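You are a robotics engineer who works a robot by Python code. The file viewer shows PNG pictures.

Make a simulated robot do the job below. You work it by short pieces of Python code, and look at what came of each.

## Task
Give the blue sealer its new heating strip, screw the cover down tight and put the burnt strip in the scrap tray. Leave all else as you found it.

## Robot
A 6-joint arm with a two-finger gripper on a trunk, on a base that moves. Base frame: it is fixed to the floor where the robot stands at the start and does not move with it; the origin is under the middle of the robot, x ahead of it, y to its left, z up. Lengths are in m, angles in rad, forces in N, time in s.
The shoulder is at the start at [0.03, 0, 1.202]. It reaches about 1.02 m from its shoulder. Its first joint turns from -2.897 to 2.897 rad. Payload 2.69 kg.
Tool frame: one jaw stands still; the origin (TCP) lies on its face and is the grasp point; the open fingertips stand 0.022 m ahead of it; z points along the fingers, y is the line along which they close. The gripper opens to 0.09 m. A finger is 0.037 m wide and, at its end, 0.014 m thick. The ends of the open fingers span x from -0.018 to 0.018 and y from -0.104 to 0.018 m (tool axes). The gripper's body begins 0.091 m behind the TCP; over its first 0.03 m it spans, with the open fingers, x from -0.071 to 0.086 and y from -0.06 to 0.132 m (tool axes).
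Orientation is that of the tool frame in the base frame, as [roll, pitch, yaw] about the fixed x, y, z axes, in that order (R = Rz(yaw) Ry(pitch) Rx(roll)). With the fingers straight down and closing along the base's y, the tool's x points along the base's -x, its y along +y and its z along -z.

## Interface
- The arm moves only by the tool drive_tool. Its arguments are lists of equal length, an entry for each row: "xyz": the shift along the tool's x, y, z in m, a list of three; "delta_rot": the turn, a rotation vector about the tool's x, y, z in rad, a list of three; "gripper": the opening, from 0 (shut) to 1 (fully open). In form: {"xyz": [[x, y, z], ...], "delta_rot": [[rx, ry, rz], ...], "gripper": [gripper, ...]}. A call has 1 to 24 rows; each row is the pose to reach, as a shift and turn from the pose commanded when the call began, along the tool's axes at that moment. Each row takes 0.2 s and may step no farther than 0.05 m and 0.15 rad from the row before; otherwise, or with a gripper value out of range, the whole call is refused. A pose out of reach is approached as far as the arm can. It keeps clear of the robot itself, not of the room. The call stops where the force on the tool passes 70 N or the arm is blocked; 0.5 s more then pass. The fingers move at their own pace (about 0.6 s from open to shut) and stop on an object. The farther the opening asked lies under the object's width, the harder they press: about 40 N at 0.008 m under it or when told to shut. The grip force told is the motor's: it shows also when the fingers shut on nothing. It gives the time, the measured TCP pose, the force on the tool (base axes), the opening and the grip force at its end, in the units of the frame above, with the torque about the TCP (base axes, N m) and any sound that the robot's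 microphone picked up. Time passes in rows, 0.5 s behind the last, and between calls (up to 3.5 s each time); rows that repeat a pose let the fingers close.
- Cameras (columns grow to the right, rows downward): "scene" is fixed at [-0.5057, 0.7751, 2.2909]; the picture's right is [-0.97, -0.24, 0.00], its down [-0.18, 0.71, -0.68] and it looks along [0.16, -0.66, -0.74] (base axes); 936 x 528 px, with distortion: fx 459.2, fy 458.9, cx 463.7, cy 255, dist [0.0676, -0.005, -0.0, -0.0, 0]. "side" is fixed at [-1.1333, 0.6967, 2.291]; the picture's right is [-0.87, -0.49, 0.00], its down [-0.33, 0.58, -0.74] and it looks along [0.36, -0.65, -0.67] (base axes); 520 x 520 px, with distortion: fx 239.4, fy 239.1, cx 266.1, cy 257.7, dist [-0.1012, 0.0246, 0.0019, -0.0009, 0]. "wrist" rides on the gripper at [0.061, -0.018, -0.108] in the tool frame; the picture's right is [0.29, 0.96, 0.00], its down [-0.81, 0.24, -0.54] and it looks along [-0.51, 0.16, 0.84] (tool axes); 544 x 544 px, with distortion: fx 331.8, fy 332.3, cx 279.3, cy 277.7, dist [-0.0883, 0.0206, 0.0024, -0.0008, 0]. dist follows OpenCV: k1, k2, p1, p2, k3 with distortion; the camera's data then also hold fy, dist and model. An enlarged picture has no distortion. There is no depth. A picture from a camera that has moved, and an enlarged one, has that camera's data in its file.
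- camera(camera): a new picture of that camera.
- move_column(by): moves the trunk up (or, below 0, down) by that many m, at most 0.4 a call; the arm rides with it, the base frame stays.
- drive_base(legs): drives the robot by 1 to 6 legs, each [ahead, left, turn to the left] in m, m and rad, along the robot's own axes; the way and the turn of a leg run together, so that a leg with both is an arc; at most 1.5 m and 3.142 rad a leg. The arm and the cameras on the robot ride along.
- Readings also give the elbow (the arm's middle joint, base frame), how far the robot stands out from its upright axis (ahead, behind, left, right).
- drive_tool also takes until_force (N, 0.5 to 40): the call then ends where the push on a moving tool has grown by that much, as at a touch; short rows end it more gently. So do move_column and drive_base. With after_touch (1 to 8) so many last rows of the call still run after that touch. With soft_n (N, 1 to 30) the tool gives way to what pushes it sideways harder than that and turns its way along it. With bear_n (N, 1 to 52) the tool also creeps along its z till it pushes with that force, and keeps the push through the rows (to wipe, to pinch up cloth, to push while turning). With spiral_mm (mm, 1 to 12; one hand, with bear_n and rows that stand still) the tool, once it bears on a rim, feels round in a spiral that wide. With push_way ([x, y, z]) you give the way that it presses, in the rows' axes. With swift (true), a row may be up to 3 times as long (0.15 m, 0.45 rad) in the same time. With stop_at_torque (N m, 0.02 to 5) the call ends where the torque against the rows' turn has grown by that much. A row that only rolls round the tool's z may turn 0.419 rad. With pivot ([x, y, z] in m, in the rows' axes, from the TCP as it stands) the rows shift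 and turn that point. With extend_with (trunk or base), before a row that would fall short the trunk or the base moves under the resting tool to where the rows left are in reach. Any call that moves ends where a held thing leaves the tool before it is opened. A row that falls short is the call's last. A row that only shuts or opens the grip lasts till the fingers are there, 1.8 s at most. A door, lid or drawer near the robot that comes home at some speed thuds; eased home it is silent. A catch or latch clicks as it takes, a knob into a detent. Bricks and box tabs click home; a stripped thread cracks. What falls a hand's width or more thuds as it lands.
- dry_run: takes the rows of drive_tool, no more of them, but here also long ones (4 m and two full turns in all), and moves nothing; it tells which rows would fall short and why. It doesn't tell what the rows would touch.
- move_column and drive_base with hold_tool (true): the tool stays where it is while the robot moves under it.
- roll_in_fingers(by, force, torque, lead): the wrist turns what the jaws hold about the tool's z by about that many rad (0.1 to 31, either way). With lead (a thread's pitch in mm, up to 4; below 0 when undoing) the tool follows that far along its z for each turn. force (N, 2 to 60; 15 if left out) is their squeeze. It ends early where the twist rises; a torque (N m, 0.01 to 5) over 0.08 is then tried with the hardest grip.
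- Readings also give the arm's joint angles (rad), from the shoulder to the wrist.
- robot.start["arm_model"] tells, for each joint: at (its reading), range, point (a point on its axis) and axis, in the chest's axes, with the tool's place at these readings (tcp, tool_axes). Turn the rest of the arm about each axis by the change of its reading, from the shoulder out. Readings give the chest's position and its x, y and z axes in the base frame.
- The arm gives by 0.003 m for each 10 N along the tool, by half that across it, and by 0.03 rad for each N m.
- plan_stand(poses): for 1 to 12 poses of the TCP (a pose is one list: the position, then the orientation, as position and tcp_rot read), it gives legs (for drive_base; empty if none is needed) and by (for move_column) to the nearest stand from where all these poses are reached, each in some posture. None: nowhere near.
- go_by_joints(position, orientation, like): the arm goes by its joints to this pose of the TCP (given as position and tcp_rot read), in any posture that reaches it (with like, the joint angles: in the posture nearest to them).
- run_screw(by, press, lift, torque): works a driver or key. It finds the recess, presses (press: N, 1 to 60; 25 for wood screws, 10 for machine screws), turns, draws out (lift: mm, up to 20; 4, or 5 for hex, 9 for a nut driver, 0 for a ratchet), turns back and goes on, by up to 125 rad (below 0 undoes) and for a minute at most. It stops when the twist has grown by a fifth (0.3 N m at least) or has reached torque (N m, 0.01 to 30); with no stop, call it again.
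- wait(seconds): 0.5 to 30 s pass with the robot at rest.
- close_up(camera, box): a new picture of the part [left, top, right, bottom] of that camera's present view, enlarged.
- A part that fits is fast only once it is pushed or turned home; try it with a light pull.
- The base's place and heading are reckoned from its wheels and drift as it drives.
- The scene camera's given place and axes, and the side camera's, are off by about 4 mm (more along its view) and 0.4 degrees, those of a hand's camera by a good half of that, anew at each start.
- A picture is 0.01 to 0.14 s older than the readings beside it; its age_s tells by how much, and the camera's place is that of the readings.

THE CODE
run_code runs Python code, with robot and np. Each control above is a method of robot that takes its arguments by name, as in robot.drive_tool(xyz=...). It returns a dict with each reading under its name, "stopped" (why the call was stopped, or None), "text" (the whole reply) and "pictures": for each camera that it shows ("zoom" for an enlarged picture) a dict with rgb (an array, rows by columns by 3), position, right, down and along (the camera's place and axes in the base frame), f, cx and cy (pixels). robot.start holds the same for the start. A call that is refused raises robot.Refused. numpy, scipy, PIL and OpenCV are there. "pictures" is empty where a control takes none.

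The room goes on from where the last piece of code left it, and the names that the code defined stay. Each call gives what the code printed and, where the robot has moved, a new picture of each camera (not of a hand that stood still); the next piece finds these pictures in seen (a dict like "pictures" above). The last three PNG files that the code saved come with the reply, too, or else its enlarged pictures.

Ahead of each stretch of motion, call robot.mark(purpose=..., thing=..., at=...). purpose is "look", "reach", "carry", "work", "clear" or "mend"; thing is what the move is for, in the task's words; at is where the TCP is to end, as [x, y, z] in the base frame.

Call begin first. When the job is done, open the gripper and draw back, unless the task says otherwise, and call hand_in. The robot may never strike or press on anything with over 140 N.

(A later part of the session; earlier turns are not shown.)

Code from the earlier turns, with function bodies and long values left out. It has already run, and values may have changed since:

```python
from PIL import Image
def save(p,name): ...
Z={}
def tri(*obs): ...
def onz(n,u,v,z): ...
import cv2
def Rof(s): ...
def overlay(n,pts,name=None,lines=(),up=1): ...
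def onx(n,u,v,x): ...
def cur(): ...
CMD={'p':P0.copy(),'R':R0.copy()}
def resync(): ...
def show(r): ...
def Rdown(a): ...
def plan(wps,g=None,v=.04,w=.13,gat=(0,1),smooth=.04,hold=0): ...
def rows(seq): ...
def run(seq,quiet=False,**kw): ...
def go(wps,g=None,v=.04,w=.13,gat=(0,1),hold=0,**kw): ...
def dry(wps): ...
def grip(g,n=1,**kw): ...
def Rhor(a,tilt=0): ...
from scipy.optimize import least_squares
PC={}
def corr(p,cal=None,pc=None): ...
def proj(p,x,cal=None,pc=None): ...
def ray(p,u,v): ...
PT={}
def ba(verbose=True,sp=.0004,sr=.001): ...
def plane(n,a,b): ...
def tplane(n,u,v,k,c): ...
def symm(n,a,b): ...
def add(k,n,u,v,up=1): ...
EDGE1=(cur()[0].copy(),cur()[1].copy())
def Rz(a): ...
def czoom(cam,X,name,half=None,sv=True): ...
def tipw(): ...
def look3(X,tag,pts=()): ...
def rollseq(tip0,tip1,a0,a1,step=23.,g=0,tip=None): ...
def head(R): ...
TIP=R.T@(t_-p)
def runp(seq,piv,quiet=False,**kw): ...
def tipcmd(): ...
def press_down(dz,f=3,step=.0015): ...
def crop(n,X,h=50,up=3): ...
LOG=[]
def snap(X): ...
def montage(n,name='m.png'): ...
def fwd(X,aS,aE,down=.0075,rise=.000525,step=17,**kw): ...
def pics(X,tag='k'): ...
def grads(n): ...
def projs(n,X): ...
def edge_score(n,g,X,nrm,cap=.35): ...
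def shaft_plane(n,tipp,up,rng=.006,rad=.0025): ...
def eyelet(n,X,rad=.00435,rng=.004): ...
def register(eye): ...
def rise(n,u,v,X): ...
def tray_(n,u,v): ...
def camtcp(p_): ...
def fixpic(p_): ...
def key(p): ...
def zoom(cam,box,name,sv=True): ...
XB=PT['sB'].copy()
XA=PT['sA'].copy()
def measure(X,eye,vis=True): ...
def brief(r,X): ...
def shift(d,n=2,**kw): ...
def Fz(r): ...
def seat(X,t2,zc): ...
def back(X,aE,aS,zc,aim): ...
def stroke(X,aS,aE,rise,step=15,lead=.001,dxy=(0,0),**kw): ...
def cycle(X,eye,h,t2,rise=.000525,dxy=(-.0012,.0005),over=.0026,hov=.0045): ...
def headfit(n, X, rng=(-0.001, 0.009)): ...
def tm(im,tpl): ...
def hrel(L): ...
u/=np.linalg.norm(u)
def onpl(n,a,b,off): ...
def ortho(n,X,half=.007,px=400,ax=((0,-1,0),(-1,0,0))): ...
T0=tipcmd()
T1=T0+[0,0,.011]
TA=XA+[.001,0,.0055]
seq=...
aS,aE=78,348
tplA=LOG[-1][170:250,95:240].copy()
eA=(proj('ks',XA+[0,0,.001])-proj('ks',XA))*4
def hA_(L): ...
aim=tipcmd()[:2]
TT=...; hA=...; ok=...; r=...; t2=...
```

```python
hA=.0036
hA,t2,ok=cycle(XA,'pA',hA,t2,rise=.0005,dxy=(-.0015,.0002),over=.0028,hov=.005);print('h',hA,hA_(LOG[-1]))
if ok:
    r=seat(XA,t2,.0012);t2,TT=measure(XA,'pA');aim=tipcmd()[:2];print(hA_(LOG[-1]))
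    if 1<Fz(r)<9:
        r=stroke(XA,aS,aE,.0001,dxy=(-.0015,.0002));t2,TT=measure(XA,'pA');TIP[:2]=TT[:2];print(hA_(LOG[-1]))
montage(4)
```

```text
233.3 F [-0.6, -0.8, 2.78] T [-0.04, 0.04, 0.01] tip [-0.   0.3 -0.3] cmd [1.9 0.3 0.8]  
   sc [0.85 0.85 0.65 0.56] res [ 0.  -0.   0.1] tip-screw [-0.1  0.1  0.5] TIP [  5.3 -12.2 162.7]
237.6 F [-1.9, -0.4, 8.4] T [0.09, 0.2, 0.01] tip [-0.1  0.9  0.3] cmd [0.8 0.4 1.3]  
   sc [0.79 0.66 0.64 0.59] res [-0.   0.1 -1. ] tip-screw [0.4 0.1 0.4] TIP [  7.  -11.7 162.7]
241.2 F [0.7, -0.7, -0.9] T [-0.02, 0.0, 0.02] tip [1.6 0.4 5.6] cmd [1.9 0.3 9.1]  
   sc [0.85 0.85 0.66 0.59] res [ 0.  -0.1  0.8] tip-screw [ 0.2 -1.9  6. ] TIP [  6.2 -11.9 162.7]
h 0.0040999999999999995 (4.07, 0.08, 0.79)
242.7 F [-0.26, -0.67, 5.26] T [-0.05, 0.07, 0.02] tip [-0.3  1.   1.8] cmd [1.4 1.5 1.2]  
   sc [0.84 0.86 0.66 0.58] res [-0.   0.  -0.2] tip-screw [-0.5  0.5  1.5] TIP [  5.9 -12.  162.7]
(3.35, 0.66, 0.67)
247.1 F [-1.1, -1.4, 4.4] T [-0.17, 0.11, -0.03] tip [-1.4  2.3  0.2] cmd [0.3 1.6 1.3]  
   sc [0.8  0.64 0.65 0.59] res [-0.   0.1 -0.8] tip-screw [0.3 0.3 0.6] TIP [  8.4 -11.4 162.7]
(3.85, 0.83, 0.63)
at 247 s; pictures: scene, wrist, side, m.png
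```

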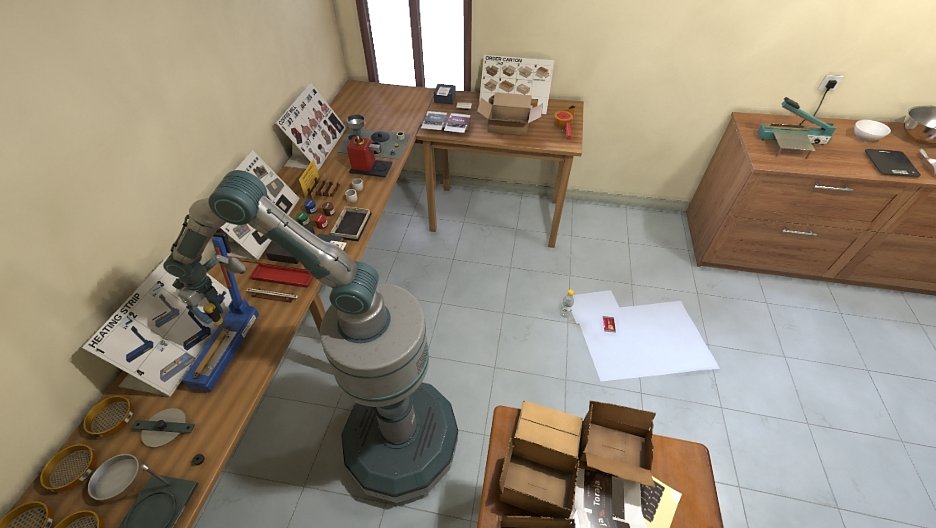

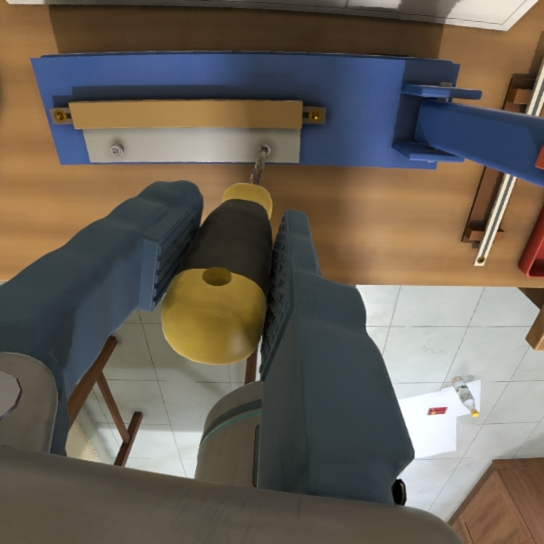

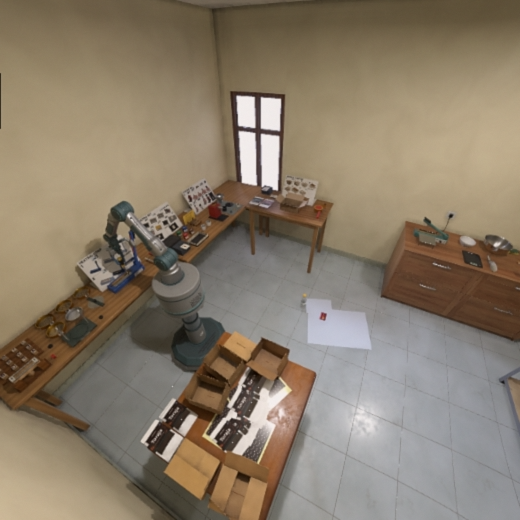

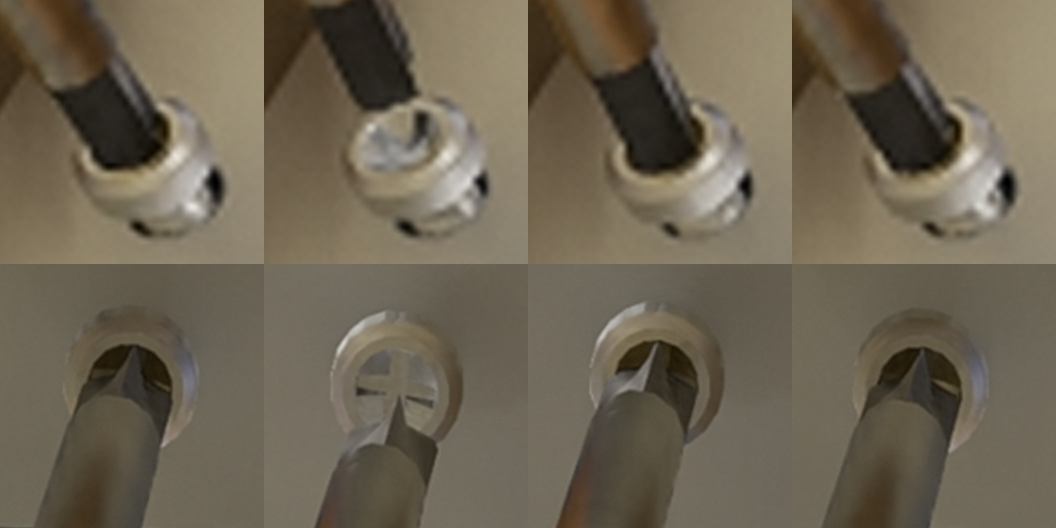

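```python
zoom('wrist',[440,200,530,290],'n1',sv=False);zoom('wrist',[120,120,360,360],'dr1',sv=False)
p,R=Z['kw']['tcp'];p=p+PC.get(key(Z['kw']),np.zeros(6))[:3];t=p+R@TIP;up=p+R@np.array([0.001,-.016,-.01])-t;up/=np.linalg.norm(up)
res=[shaft_plane(n,t,up) for n in ('kw','ks','kd')];A=np.array([r_[0][:2] for r_ in res]);sl=np.linalg.lstsq(A,[r_[2] for r_ in res],rcond=None)[0]
ut=R.T@(up+np.r_[sl,0]);print('axis at z=0',TIP-ut*TIP[2]/ut[2])
Rl=Rhor(-37,5.2);pl_=np.r_[EDGE1[0][:2]+[.001,.001],.8275]
robot.mark(purpose='carry',thing='screwdriver',at=[.351,.358,.82])
p0=CMD['p'].copy()
seq=[(p0+[0,0,.004],CMD['R'],0),(p0+[0,0,.01],CMD['R'],0)];CMD['p']=p0+[0,0,.01]
seq+=plan([(p0+[0,0,.035],None),((.45,.22,1.05),Rhor(-25,75)),((.37,.33,.975),Rhor(-37,32)),(pl_+[0,0,.04],Rhor(-37,7)),(pl_,Rl)],v=.035,w=.12);CMD['p']=p0
for p,R,g in seq: print((p+R@TIP).round(3),end=' ')
r=run(seq)
r=go([(pl_-[0,0,.011],Rl)],v=.002,until_force=3)
zoom('wrist',[120,120,360,360],'v10');zoom('wrist',[235,45,385,195],'v10a')
```

```text
axis at z=0 [-0.0101 -0.0183  0.    ]
[0.542 0.081 0.87 ] [0.542 0.081 0.876] [0.54  0.085 0.891] [0.535 0.103 0.898] [0.527 0.129 0.897] [0.519 0.155 0.896] [0.51  0.181 0.895] [0.502 0.204 0.894] [0.502 0.214 0.89 ] [0.504 0.221 0.888] [0.504 0.227 0.886] [0.502 0.233 0.887] [0.499 0.24  0.889] [0.495 0.247 0.892] [0.492 0.253 0.89 ] [0.492 0.257 0.88 ] [0.492 0.262 0.87 ] [0.49  0.267 0.859] [0.488 0.269 0.839] [0.488 0.27  0.821] t 251.6 pos [0.3517 0.3584 0.8224] rot [-3.139 -1.477 -0.651] F [-0.4, 0.1, -0.7] T [0.06, 0.06, -0.02] w 0.0316 gf 39.9 q [-1.312  1.457  0.     1.497 -1.173  1.55  -0.169] stopped None
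   joints allow a turn about the tool's z of : [3.142, -2.793]
  err [ 0.0005 -0.0002 -0.0051] [ 0.002   0.0023 -0.0026]
clock: 253.1
position: [0.3511, 0.3593, 0.8202]
tcp_rot: [3.14, -1.475, -0.646]
ft_force: [-0.5, -0.8, -0.7]
torque: [0.03, 0.05, 0.01]
gripper_width: 0.0316
grip_force: 39.4
joint angles: [-1.312, 1.464, 0.0, 1.491, -1.171, 1.546, -0.169]
elbow: [0.1339, 0.3919, 1.2053]
joints allow a turn about the tool's z of: [3.142, -2.793]
trunk travel left (down, up): [-0.27, 0.27]
robot x, y, heading: [-0.
t 253.1 pos [0.3511 0.3593 0.8202] rot [ 3.14  -1.475 -0.646] F [-0.5, -0.8, -0.7] T [0.03, 0.05, 0.01] w 0.0316 gf 39.4 q [-1.312  1.464  0.     1.491 -1.171  1.546 -0.169] stopped stopped in row 5: the force on the tool changed by as much as was asked; the commanded pose now lies on the row's line, as far along as the tool got
   joints allow a turn about the tool's z of : [3.142, -2.793]
   stopped in row 5 : the force on the tool changed by as much as was asked; the commanded pose now lies on the row's line, as far along as the tool got
  err [0. 0. 0.] [0. 0. 0.]
at 253 s; pictures: scene, wrist, side, v10.png, v10a.png
```

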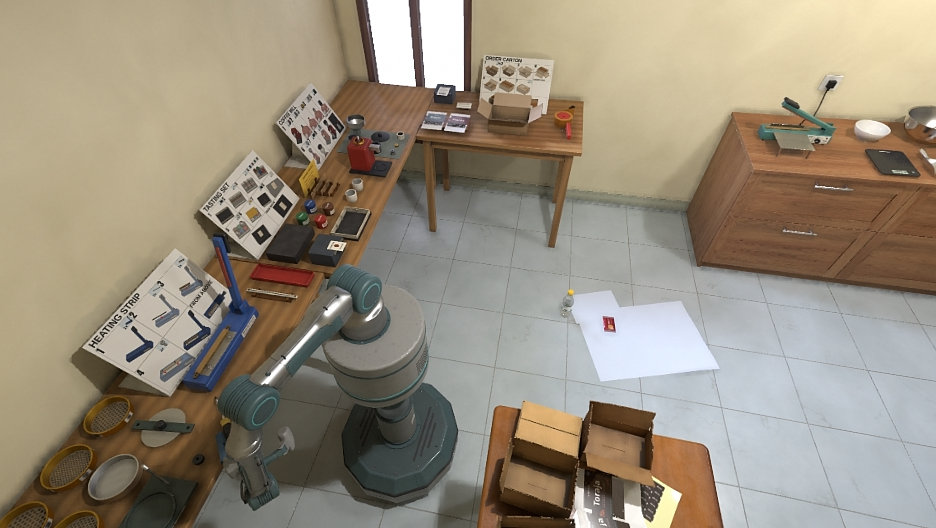

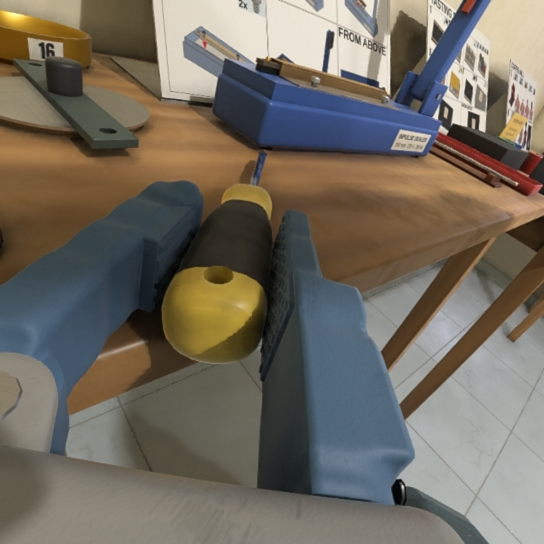

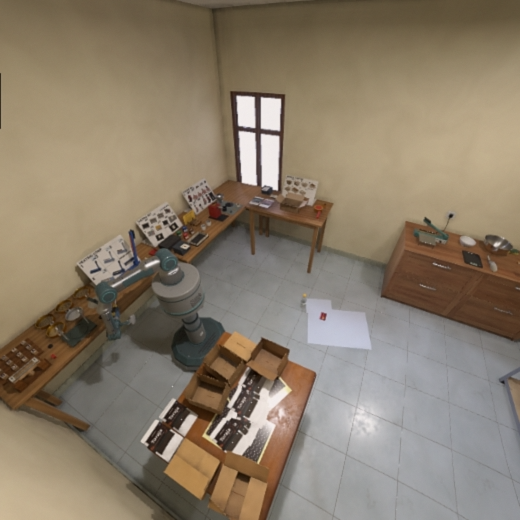

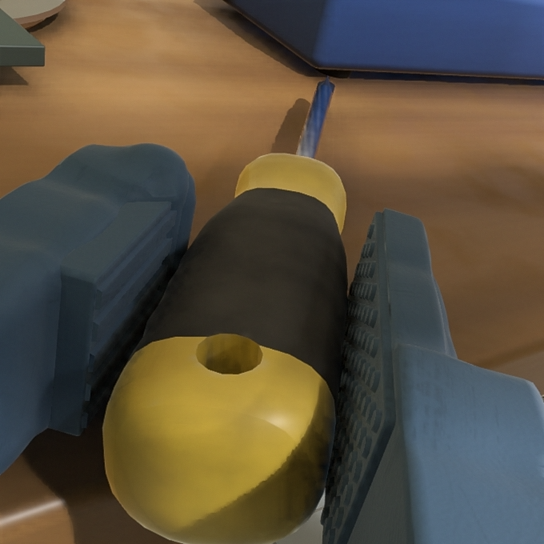

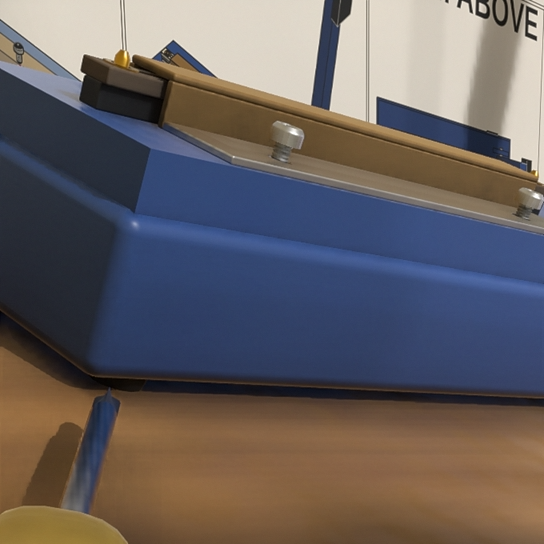

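```python
czoom('wrist',XB,'v10b');czoom('wrist',XA,'v10c')
robot.mark(purpose='clear',thing='screwdriver',at=[.35,.357,.87])
p0,R_=CMD['p'].copy(),CMD['R'].copy()
r=run([(p0,R_,.38),(p0,R_,.42),(p0+.001*R_[:,1],R_,.48),(p0+.004*R_[:,1]+[0,0,.002],R_,.48),(p0+.004*R_[:,1]+[0,0,.008],R_,.48)])
zoom('wrist',[120,120,360,360],'v11')
```

```text
t 255.4 pos [0.3483 0.3555 0.8275] rot [ 3.136 -1.477 -0.644] F [0.7, -0.4, 0.7] T [0.01, -0.02, -0.03] w 0.0429 gf 0.0 q [-1.316  1.442  0.     1.522 -1.168  1.546 -0.161] stopped None
   joints allow a turn about the tool's z of : [3.142, -2.793]
  err [-0.0004 -0.0006 -0.0007] [-0.0015 -0.0014 -0.002 ]
at 255 s; pictures: scene, wrist, side, v10b.png, v10c.png, v11.png
```

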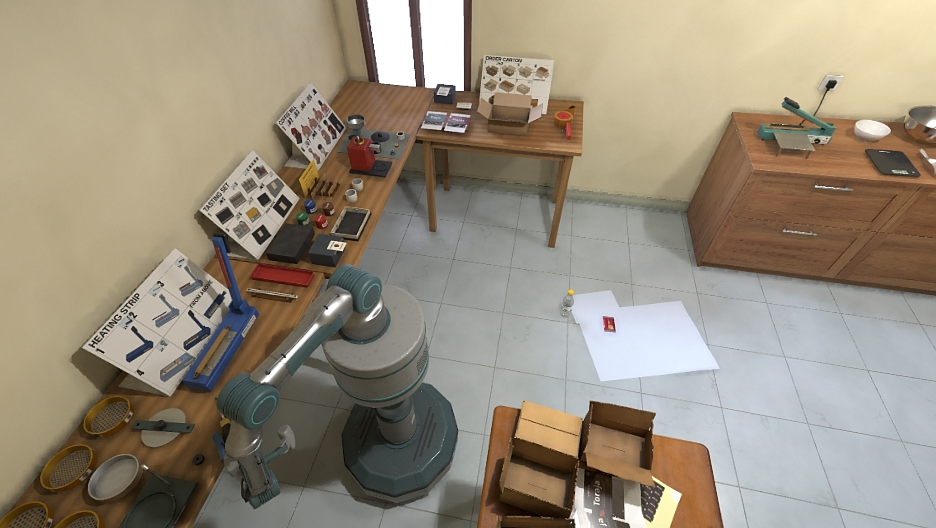

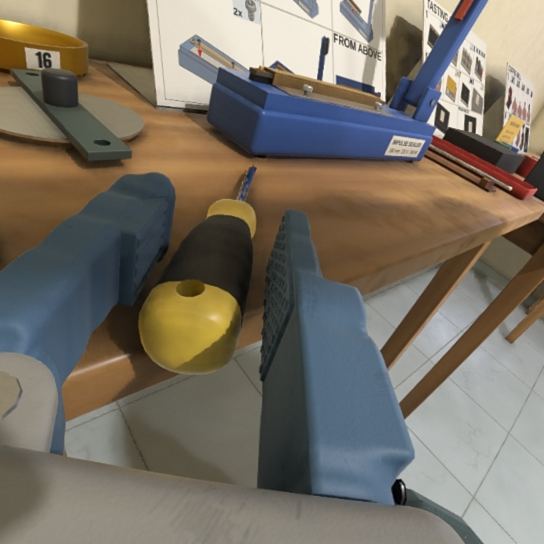

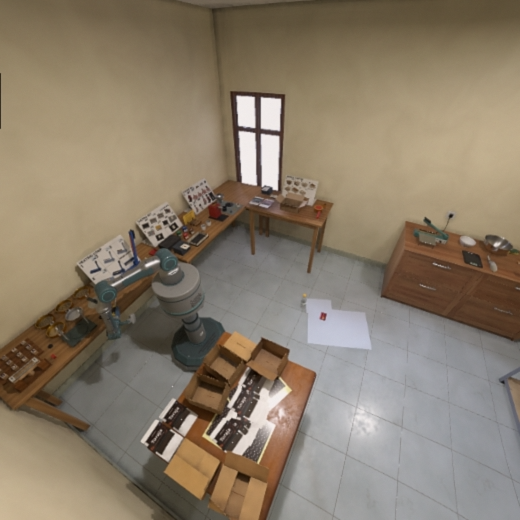

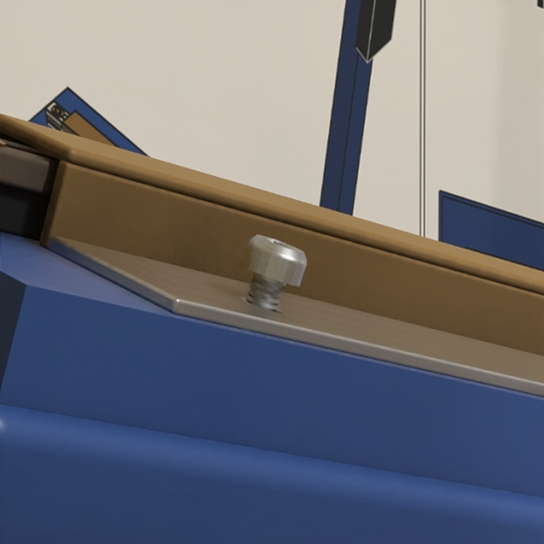

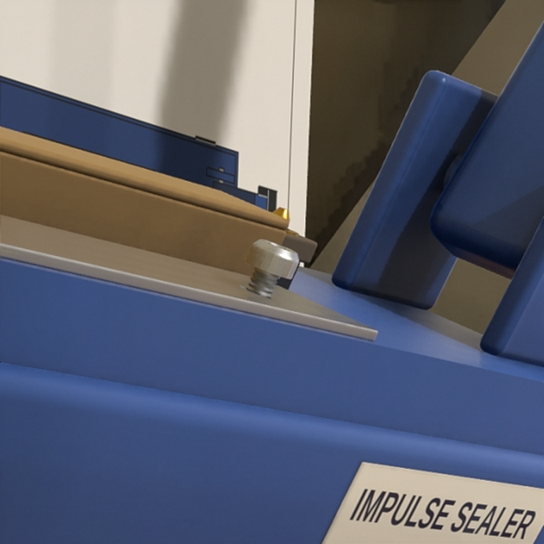

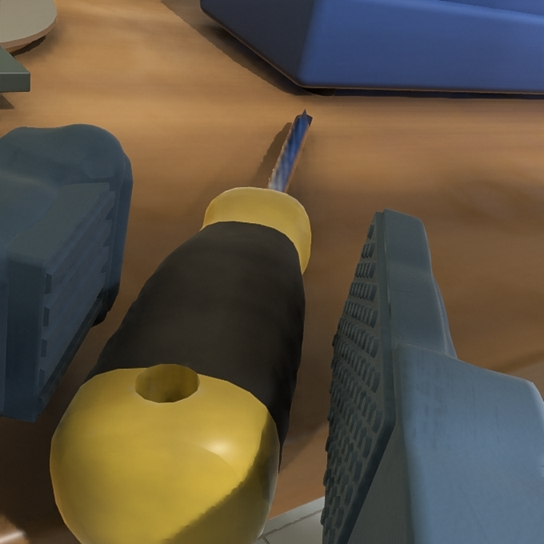

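```python
DRV1=dict(p=p0.copy(),R=R_.copy())
aC=np.degrees(np.arctan2(-u[1],-u[0]));RC=Rdown(aC);print(aC)
wallmid=(PT['hAf']+PT['hBf'])/2;FZ=.8604
pC=np.r_[wallmid[:2],FZ+.022+.0015]+.002*RC[:,1];print(pC)
robot.mark(purpose='reach',thing='cover',at=pC.tolist())
r=go([(CMD['p']+[0,0,.05],Rhor(-37,10)),((.43,.28,.94),Rhor(-55,55)),(pC+[-.01,.01,.05],RC),(pC+[0,0,.025],RC)],g=.31,gat=(.4,1),v=.035,w=.13)
zoom('wrist',[0,0,544,544],'c0');zoom('wrist',[170,130,330,290],'c1');czoom('scene',wallmid,'c2',half=30)
```

```text
-86.4277393285219
[0.5513 0.1414 0.8839]
t 259.3 pos [0.5517 0.1424 0.9102] rot [-3.141 -0.001 -1.506] F [0.0, 0.4, -0.3] T [0.02, 0.0, 0.0] w 0.0275 gf 0.0 q [-0.267  0.792  0.     1.834 -0.005  0.51  -1.363] stopped None
   joints allow a turn about the tool's z of : [4.363, -1.571]
  err [0.0004 0.001  0.0013] [-0.001  -0.0007  0.0024]
at 259 s; pictures: scene, wrist, side, c0.png, c1.png, c2.png
```

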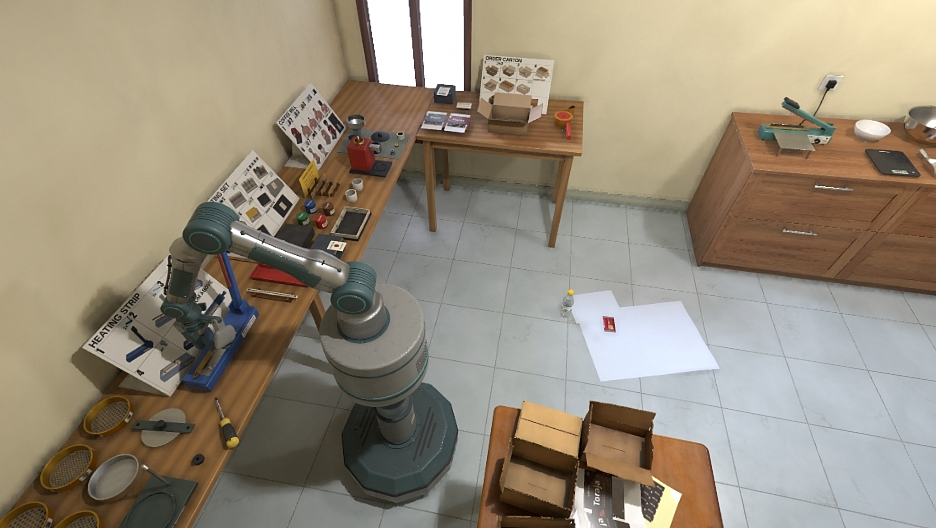

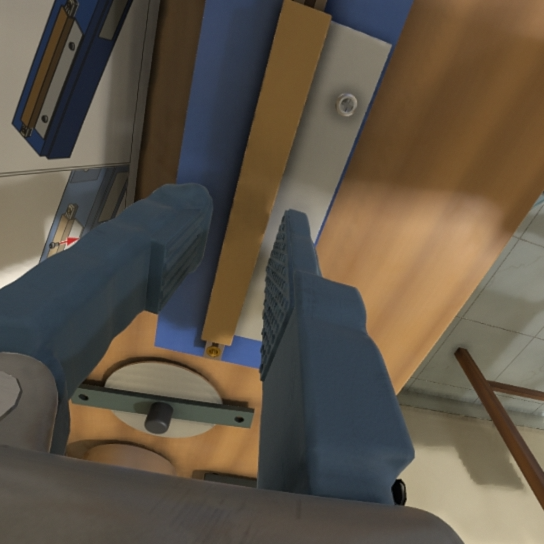

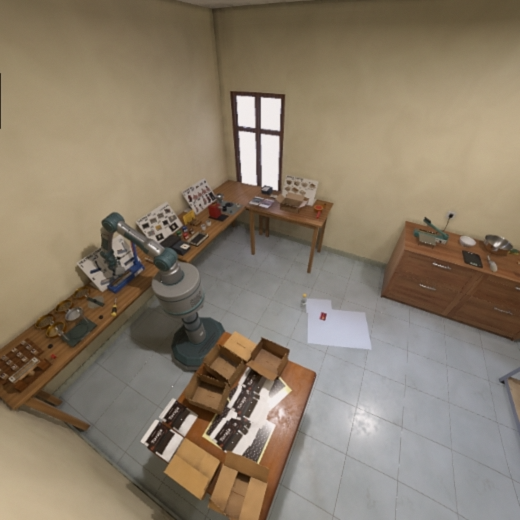

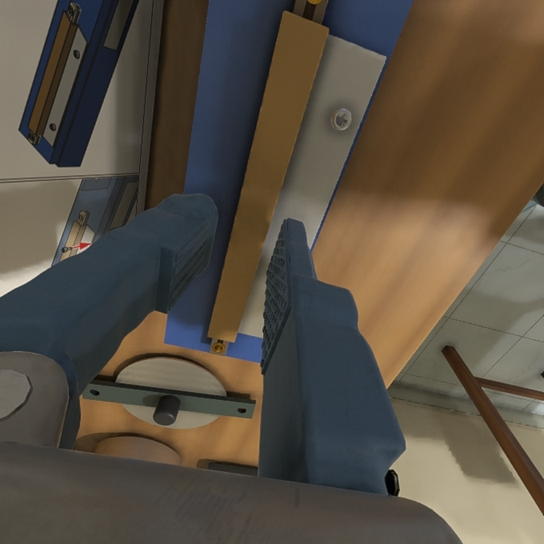

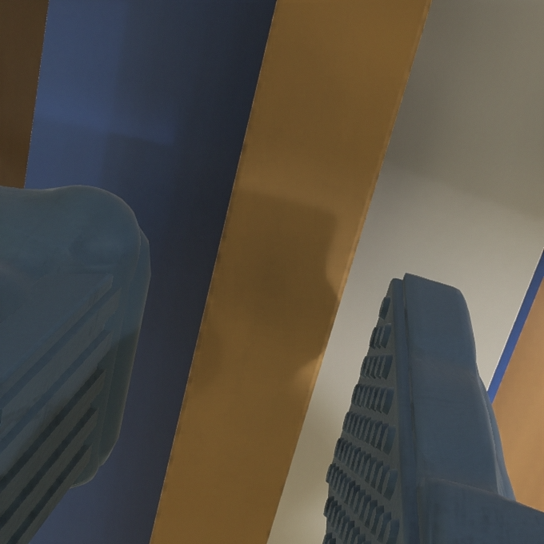

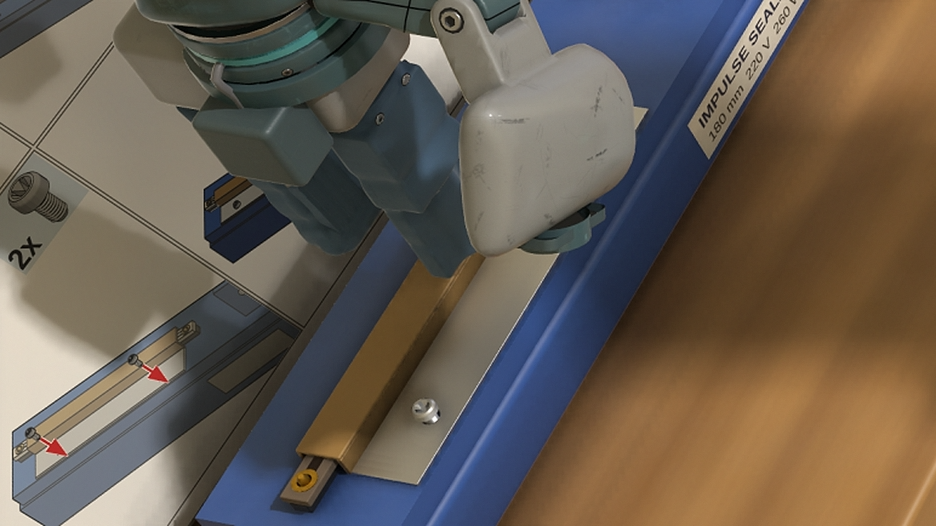

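```python
reg,s=register('pB');print(reg,s)
zt=Z['c1']['tcp'][0][2]-.871;print(Z['c1']['tcp'][0],zt)
for uv in [(432,0),(268,543),(276,0),(151,543)]: print(tplane('c1',*uv,2,zt))
print('moving tip',symm('c1',(149,243),(117,440)),symm('c1',(141,232),(103,470)))
print('moving pad',symm('c1',(113,275),(88,482)))
print('fixed',symm('c1',(391,280),(327,470)),symm('g4',(445/2,622/2),(298/2,985/2)),symm('g4',(420/2,157/2),(326/2,440/2)))
print('nubs',[tplane('g4',a/2,b/2,0,x) for a,b,x in [(401,205,.012),(404,615,.012),(314,555,-.012),(297,920,-.012)]])
czoom('side',CMD['p'],'c3')
```

```text
[-0.001  -0.0008 -0.    ] 0.8618133005266809
[0.5511 0.1423 0.911 ] 0.040036595875313497
[ 0.0452 -0.0026  0.04  ]
[-0.0425 -0.0028  0.04  ]
[ 0.0395 -0.0216  0.04  ]
[-0.0481 -0.0216  0.04  ]
moving tip (array([ 0.0138, -0.0287,  0.0135]), array([-0.0008, -0.0001])) (array([ 0.0163, -0.0295,  0.0096]), array([-0.0009, -0.0001]))
moving pad (array([ 0.0136, -0.0307,  0.002 ]), array([-0.0014, -0.0002]))
fixed (array([0.0148, 0.001 , 0.0211]), array([ 0.0004, -0.    ])) (array([ 0.0148,  0.0014, -0.0452]), array([ 0.0002, -0.    ])) (array([0.0151, 0.0012, 0.0209]), array([ 0.0002, -0.    ]))
nubs [array([0.012 , 0.0003, 0.0167]), array([ 0.012 ,  0.    , -0.0415]), array([-0.012 , -0.0002, -0.0031]), array([-0.012 ,  0.0003, -0.0426])]
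at 259 s; pictures: c3.png
```

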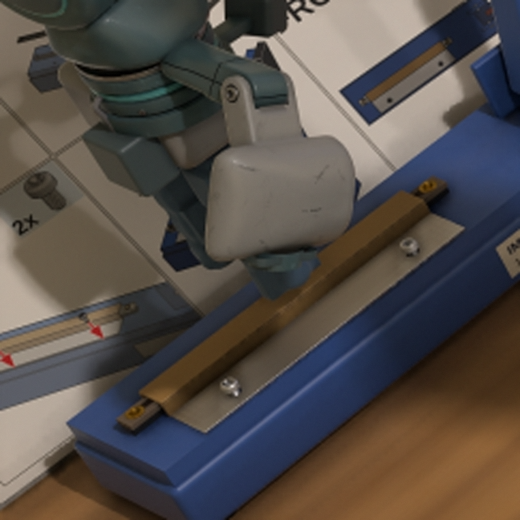

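```python
p0=CMD['p'].copy();d=-.0015*RC[:,1]
r=run([(p0+d*s+[0,0,-z],RC,.31) for s,z in [(.5,.004),(1,.009),(1,.014),(1,.018),(1,.022),(1,.025),(1,.0265)]],until_force=4)
zoom('wrist',[170,130,330,290],'c1');zoom('wrist',[0,0,544,544],'c0');czoom('side',CMD['p'],'c3');print(Z['c1']['tcp'][0])
```

```text
t 261.2 pos [0.5526 0.1398 0.8856] rot [-3.139 -0.003 -1.506] F [0.8, 0.6, 0.4] T [0.03, 0.0, -0.02] w 0.0275 gf 0.0 q [-0.264  0.846  0.     1.819 -0.009  0.471 -1.363] stopped None
   joints allow a turn about the tool's z of : [4.363, -1.571]
  err [-0.0002 -0.0017  0.0032] [-0.0028 -0.0028  0.0025]
[0.5529 0.1404 0.8861]
at 261 s; pictures: scene, wrist, side, c1.png, c0.png, c3.png
```

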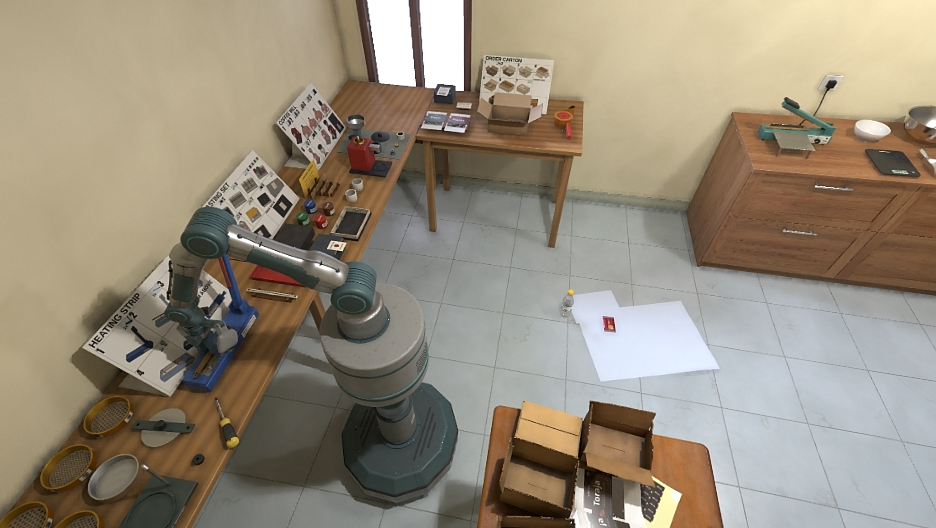

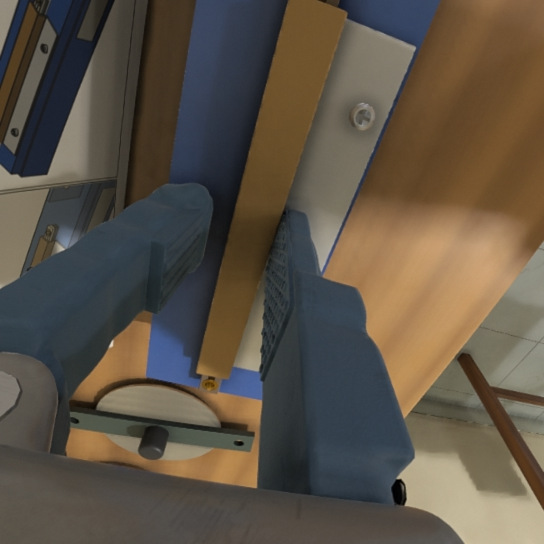

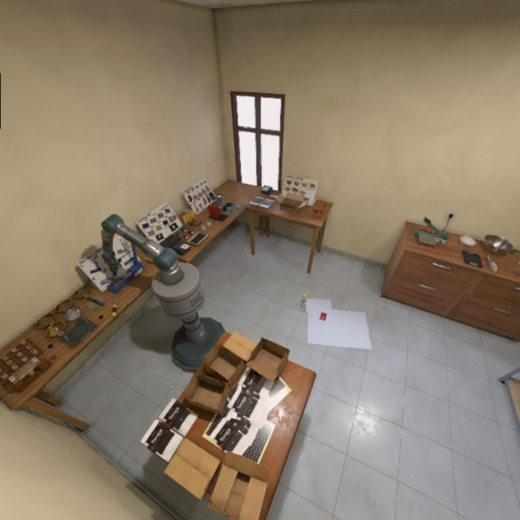

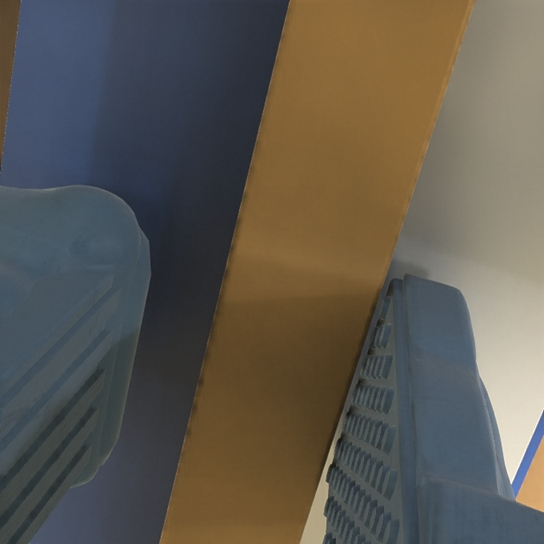

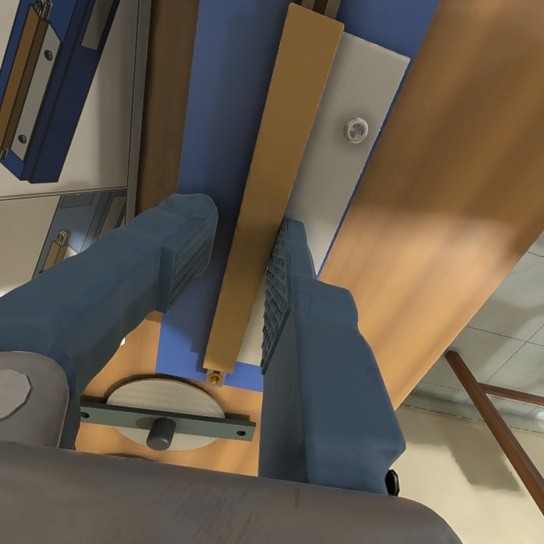

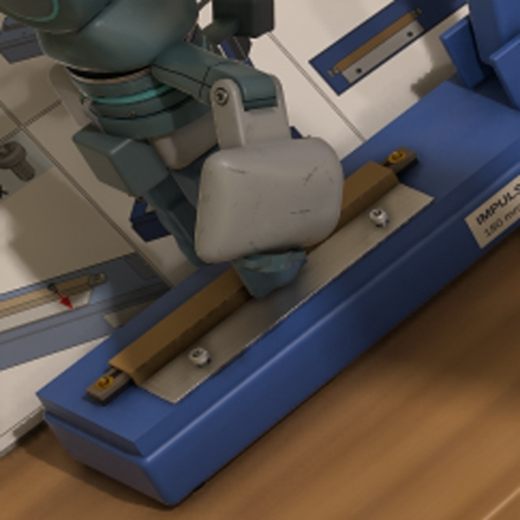

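```python
def pnp(obs,pts=None,sr=.0008,verbose=True):
    pts=pts or PT;k=key(Z[obs[0][1]])
    def f(x):
        r=[(proj(n,pts[a] if isinstance(a,str) else a,pc={k:x})-(u_,v_))/.8 for a,n,u_,v_ in obs];return np.r_[np.ravel(r),x[3:]/sr,x[:3]/.003]
    s=least_squares(f,np.zeros(6),x_scale=.001);p,R=Z[obs[0][1]]['tcp']
    if verbose: print('pnp',(s.x*1000).round(1),'res',(s.fun[:-6]*.8).round(1))
    PC[k]=s.x;return p+s.x[:3],cv2.Rodrigues(s.x[3:])[0]@R
p,R=pnp([('hAf','c0',344,23),('hAb','c0',291,2),('c1','c0',410,58),('hBf','c0',233,373),('hBb','c0',204.5,368),('pB','c0',216,378)])
print(p,R.T@(PT['hAf']-p),R.T@(PT['hBf']-p))
for uv in [(473,0),(302,543),(289,0),(160,543)]: print(tplane('c1',*uv,2,p[2]-.871))
```

```text
pnp [-0.2  0.2  0.1 -0.1  0.  -0.6] res [ 0.7  0.5 -0.1 -0.2  0.5  0.2 -0.2 -0.2 -1.3 -0.9 -0.4  0.1]
[0.5527 0.1405 0.8862] [ 0.0867 -0.0004  0.0157] [-0.0887 -0.0007  0.0153]
[ 0.0494 -0.0006  0.0152]
[-0.0239 -0.0004  0.0152]
[ 0.0438 -0.0194  0.0152]
[-0.0296 -0.0195  0.0152]
at 261 s; pictures: none, as the robot has not moved
```

```python
p0=CMD['p']+[0,0,-.003]
r=run([(p0+[0,0,.001],RC,.31),(p0,RC,.26),(p0,RC,.22),(p0,RC,.165),(p0,RC,.165)])
def rawpic(name):
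    return zoom('wrist',[160,0,544,384],name)
zoom('wrist',[0,0,544,544],'cg0');zoom('wrist',[270,0,430,160],'cg1');zoom('wrist',[165,320,265,420],'cg2')
COV0=dict(cmd=CMD['p'].copy(),tcp=Z['cg0']['tcp'])
```

```text
t 262.9 pos [0.553  0.1417 0.8829] rot [-3.132 -0.005 -1.509] F [0.4, -0.6, 2.1] T [0.03, -0.05, 0.0] w 0.0147 gf 0.0 q [-0.267  0.85   0.     1.82  -0.014  0.459 -1.356] stopped None
   mean force : [0.06, -0.11, 1.06]
   joints allow a turn about the tool's z of : [4.363, -1.571]
  err [0.0002 0.0002 0.0035] [-0.0044 -0.0099 -0.0005]
at 263 s; pictures: scene, wrist, side, cg0.png, cg1.png, cg2.png
```

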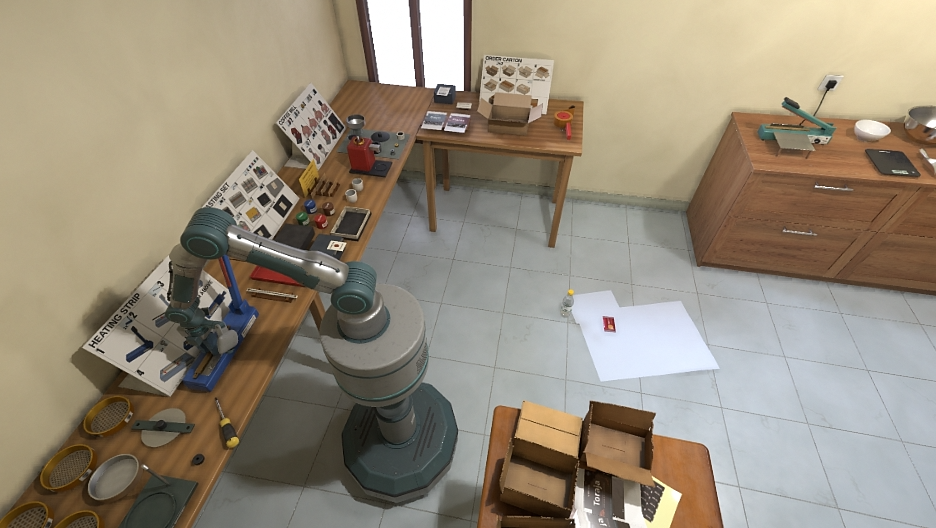

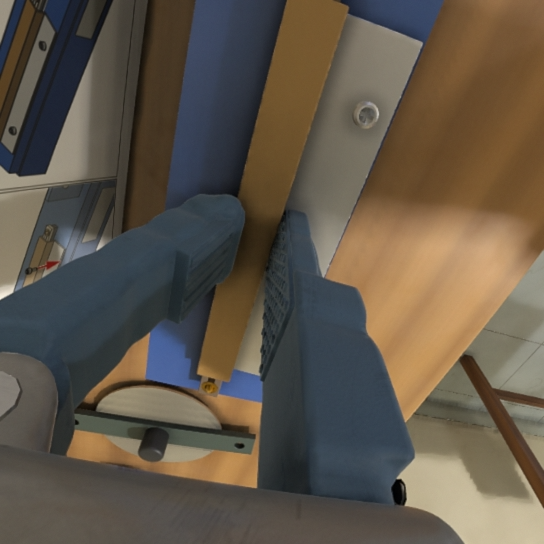

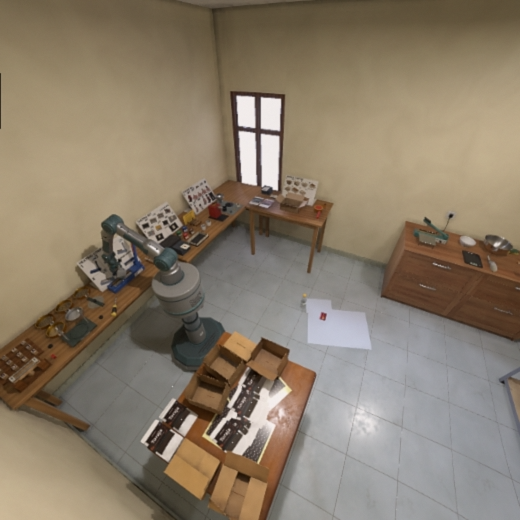

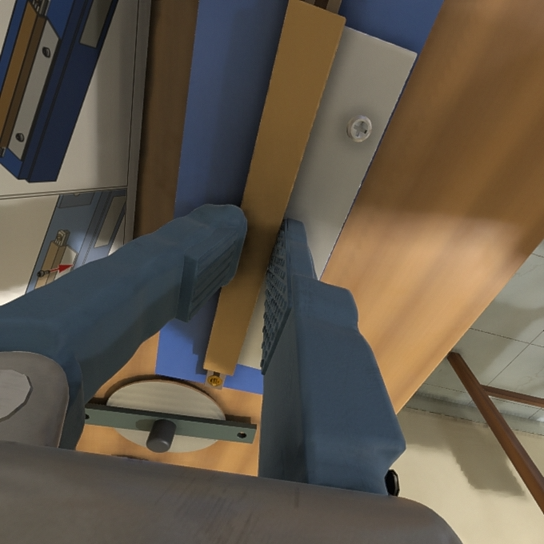

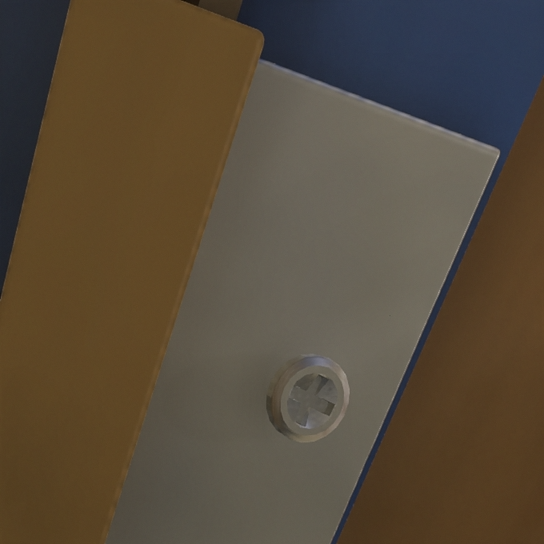

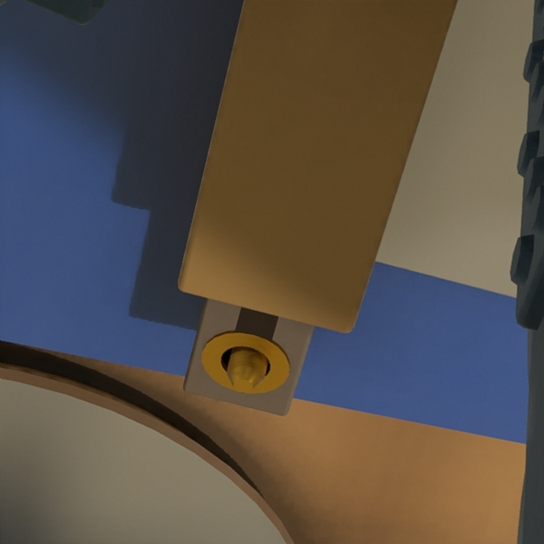

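```python
zoom('wrist',[170,185,310,325],'f1');czoom('scene',CMD['p'],'f2');czoom('side',CMD['p'],'f3')
def toolgrid(n,tcp,w,x,name,up=2,box=None):
    p,R=tcp;L=[]
    for z in (0,.01,.02): L.append((p+R@np.array([x,-w,z]),p+R@np.array([x,-w-.02,z])));L.append((p+R@np.array([x,-w,z]),p+R@np.array([-x,-w,z])))
    for y in (0,.01,.02): L.append((p+R@np.array([x,-w-y,-.02]),p+R@np.array([x,-w-y,.02])))
    im=cv2.resize(Z[n]['rgb'],None,fx=up,fy=up,interpolation=cv2.INTER_CUBIC);im=np.clip(im*1.4,0,255).astype(np.uint8)
    f=lambda x:tuple(int(round(a)) for a in (proj(n,x)+.5)*up-.5)
    for a,b in L: cv2.line(im,f(a),f(b),(0,255,0),1)
    c=np.array(f(p+R@np.array([0,-w,0])));M=np.array([[1,0,250-c[0]],[0,1,250-c[1]]],float);return cv2.warpAffine(im,M,(500,500))
ims=[toolgrid('h6',Z['v5']['tcp'],.0313,-.016,'',4),toolgrid('h5',Z['v6']['tcp'],.0431,-.016,'',4),toolgrid('h7',Z['v7']['tcp'],.0431,.016,'',4),toolgrid('h4',Z['v2']['tcp'],.0447,-.016,'',4),toolgrid('f2',Z['f1']['tcp'],.0147,-.016,'',4),toolgrid('f1',Z['f1']['tcp'],.0147,.016,'',1)]
Image.fromarray(np.vstack([np.hstack(ims[:3]),np.hstack(ims[3:])])).save('m.png')
```

```text
at 263 s; pictures: f2.png, f3.png, m.png
```

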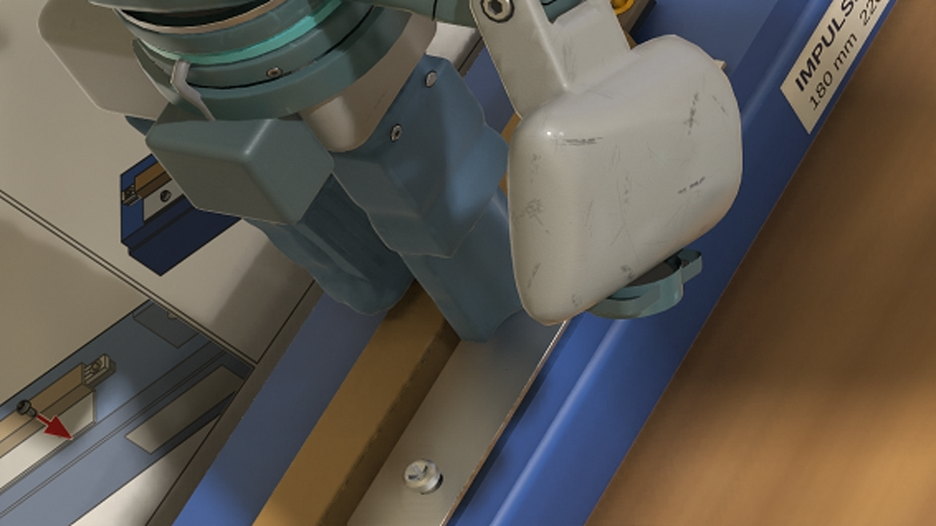

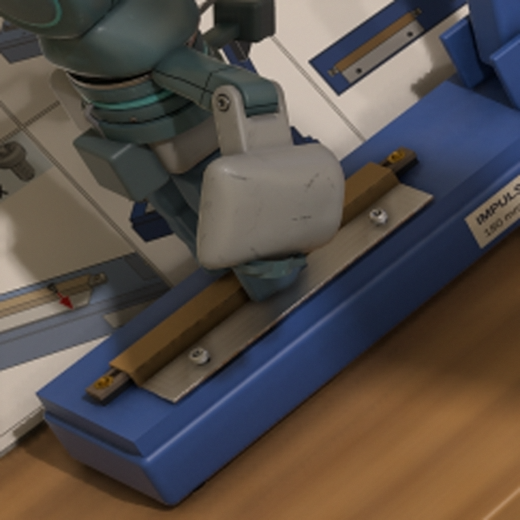

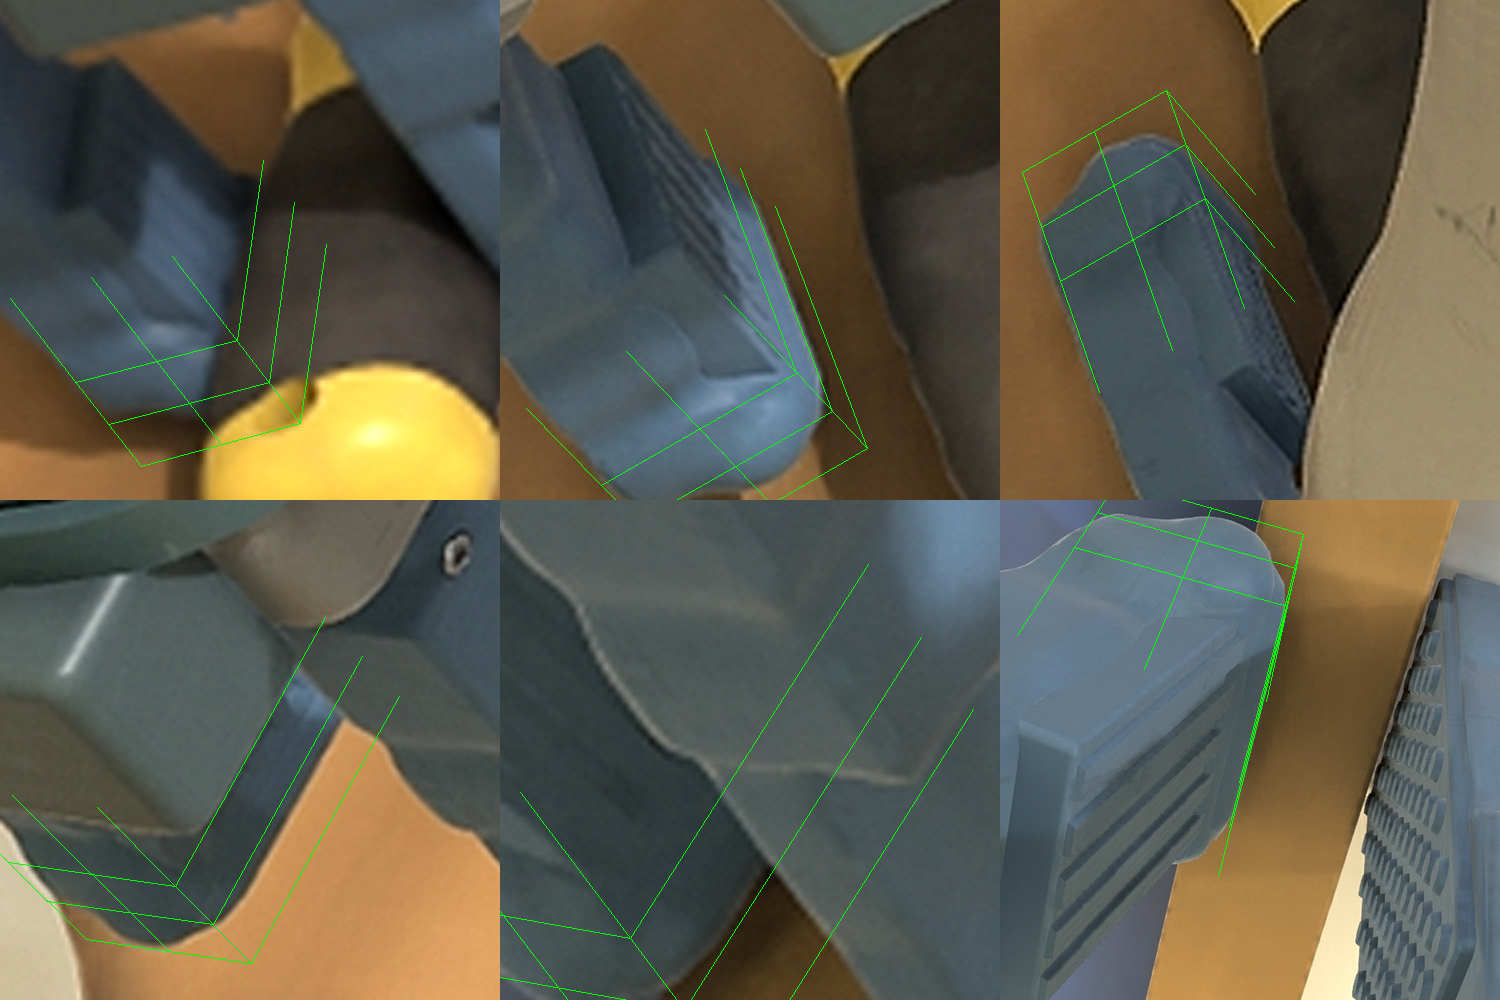

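```python
zoom('wrist',[100,180,270,350],'f4')
robot.mark(purpose='mend',thing='cover',at=cur()[0].tolist())
r=run([(CMD['p'],RC,.2),(CMD['p'],RC,.24),(CMD['p'],RC,.28),(CMD['p'],RC,.32)])
zoom('wrist',[0,0,544,544],'c0');zoom('wrist',[80,170,250,340],'f5')
def bright(n,k=1.8,up=2): return cv2.resize(np.clip(Z[n]['rgb']*float(k),0,255).astype(np.uint8),None,fx=up,fy=up,interpolation=cv2.INTER_CUBIC)
Image.fromarray(np.hstack([bright('f4',up=1),bright('f5',up=1),bright('v2c',up=1)])).save('m.png');czoom('scene',wallmid,'c2',half=30);save(Z['c0'],'c0.png')
```

```text
t 263.9 pos [0.5528 0.1411 0.8815] rot [-3.133 -0.006 -1.506] F [0.1, 0.1, -0.5] T [0.0, -0.04, -0.01] w 0.0283 gf 0.0 q [-0.267  0.852  0.     1.817 -0.014  0.463 -1.354] stopped None
   mean force : [0.03, 0.41, 1.62]
   joints allow a turn about the tool's z of : [4.363, -1.571]
  err [ 0.     -0.0004  0.0021] [-0.0054 -0.009   0.0025]
at 264 s; pictures: scene, wrist, side, m.png, c2.png, c0.png
```

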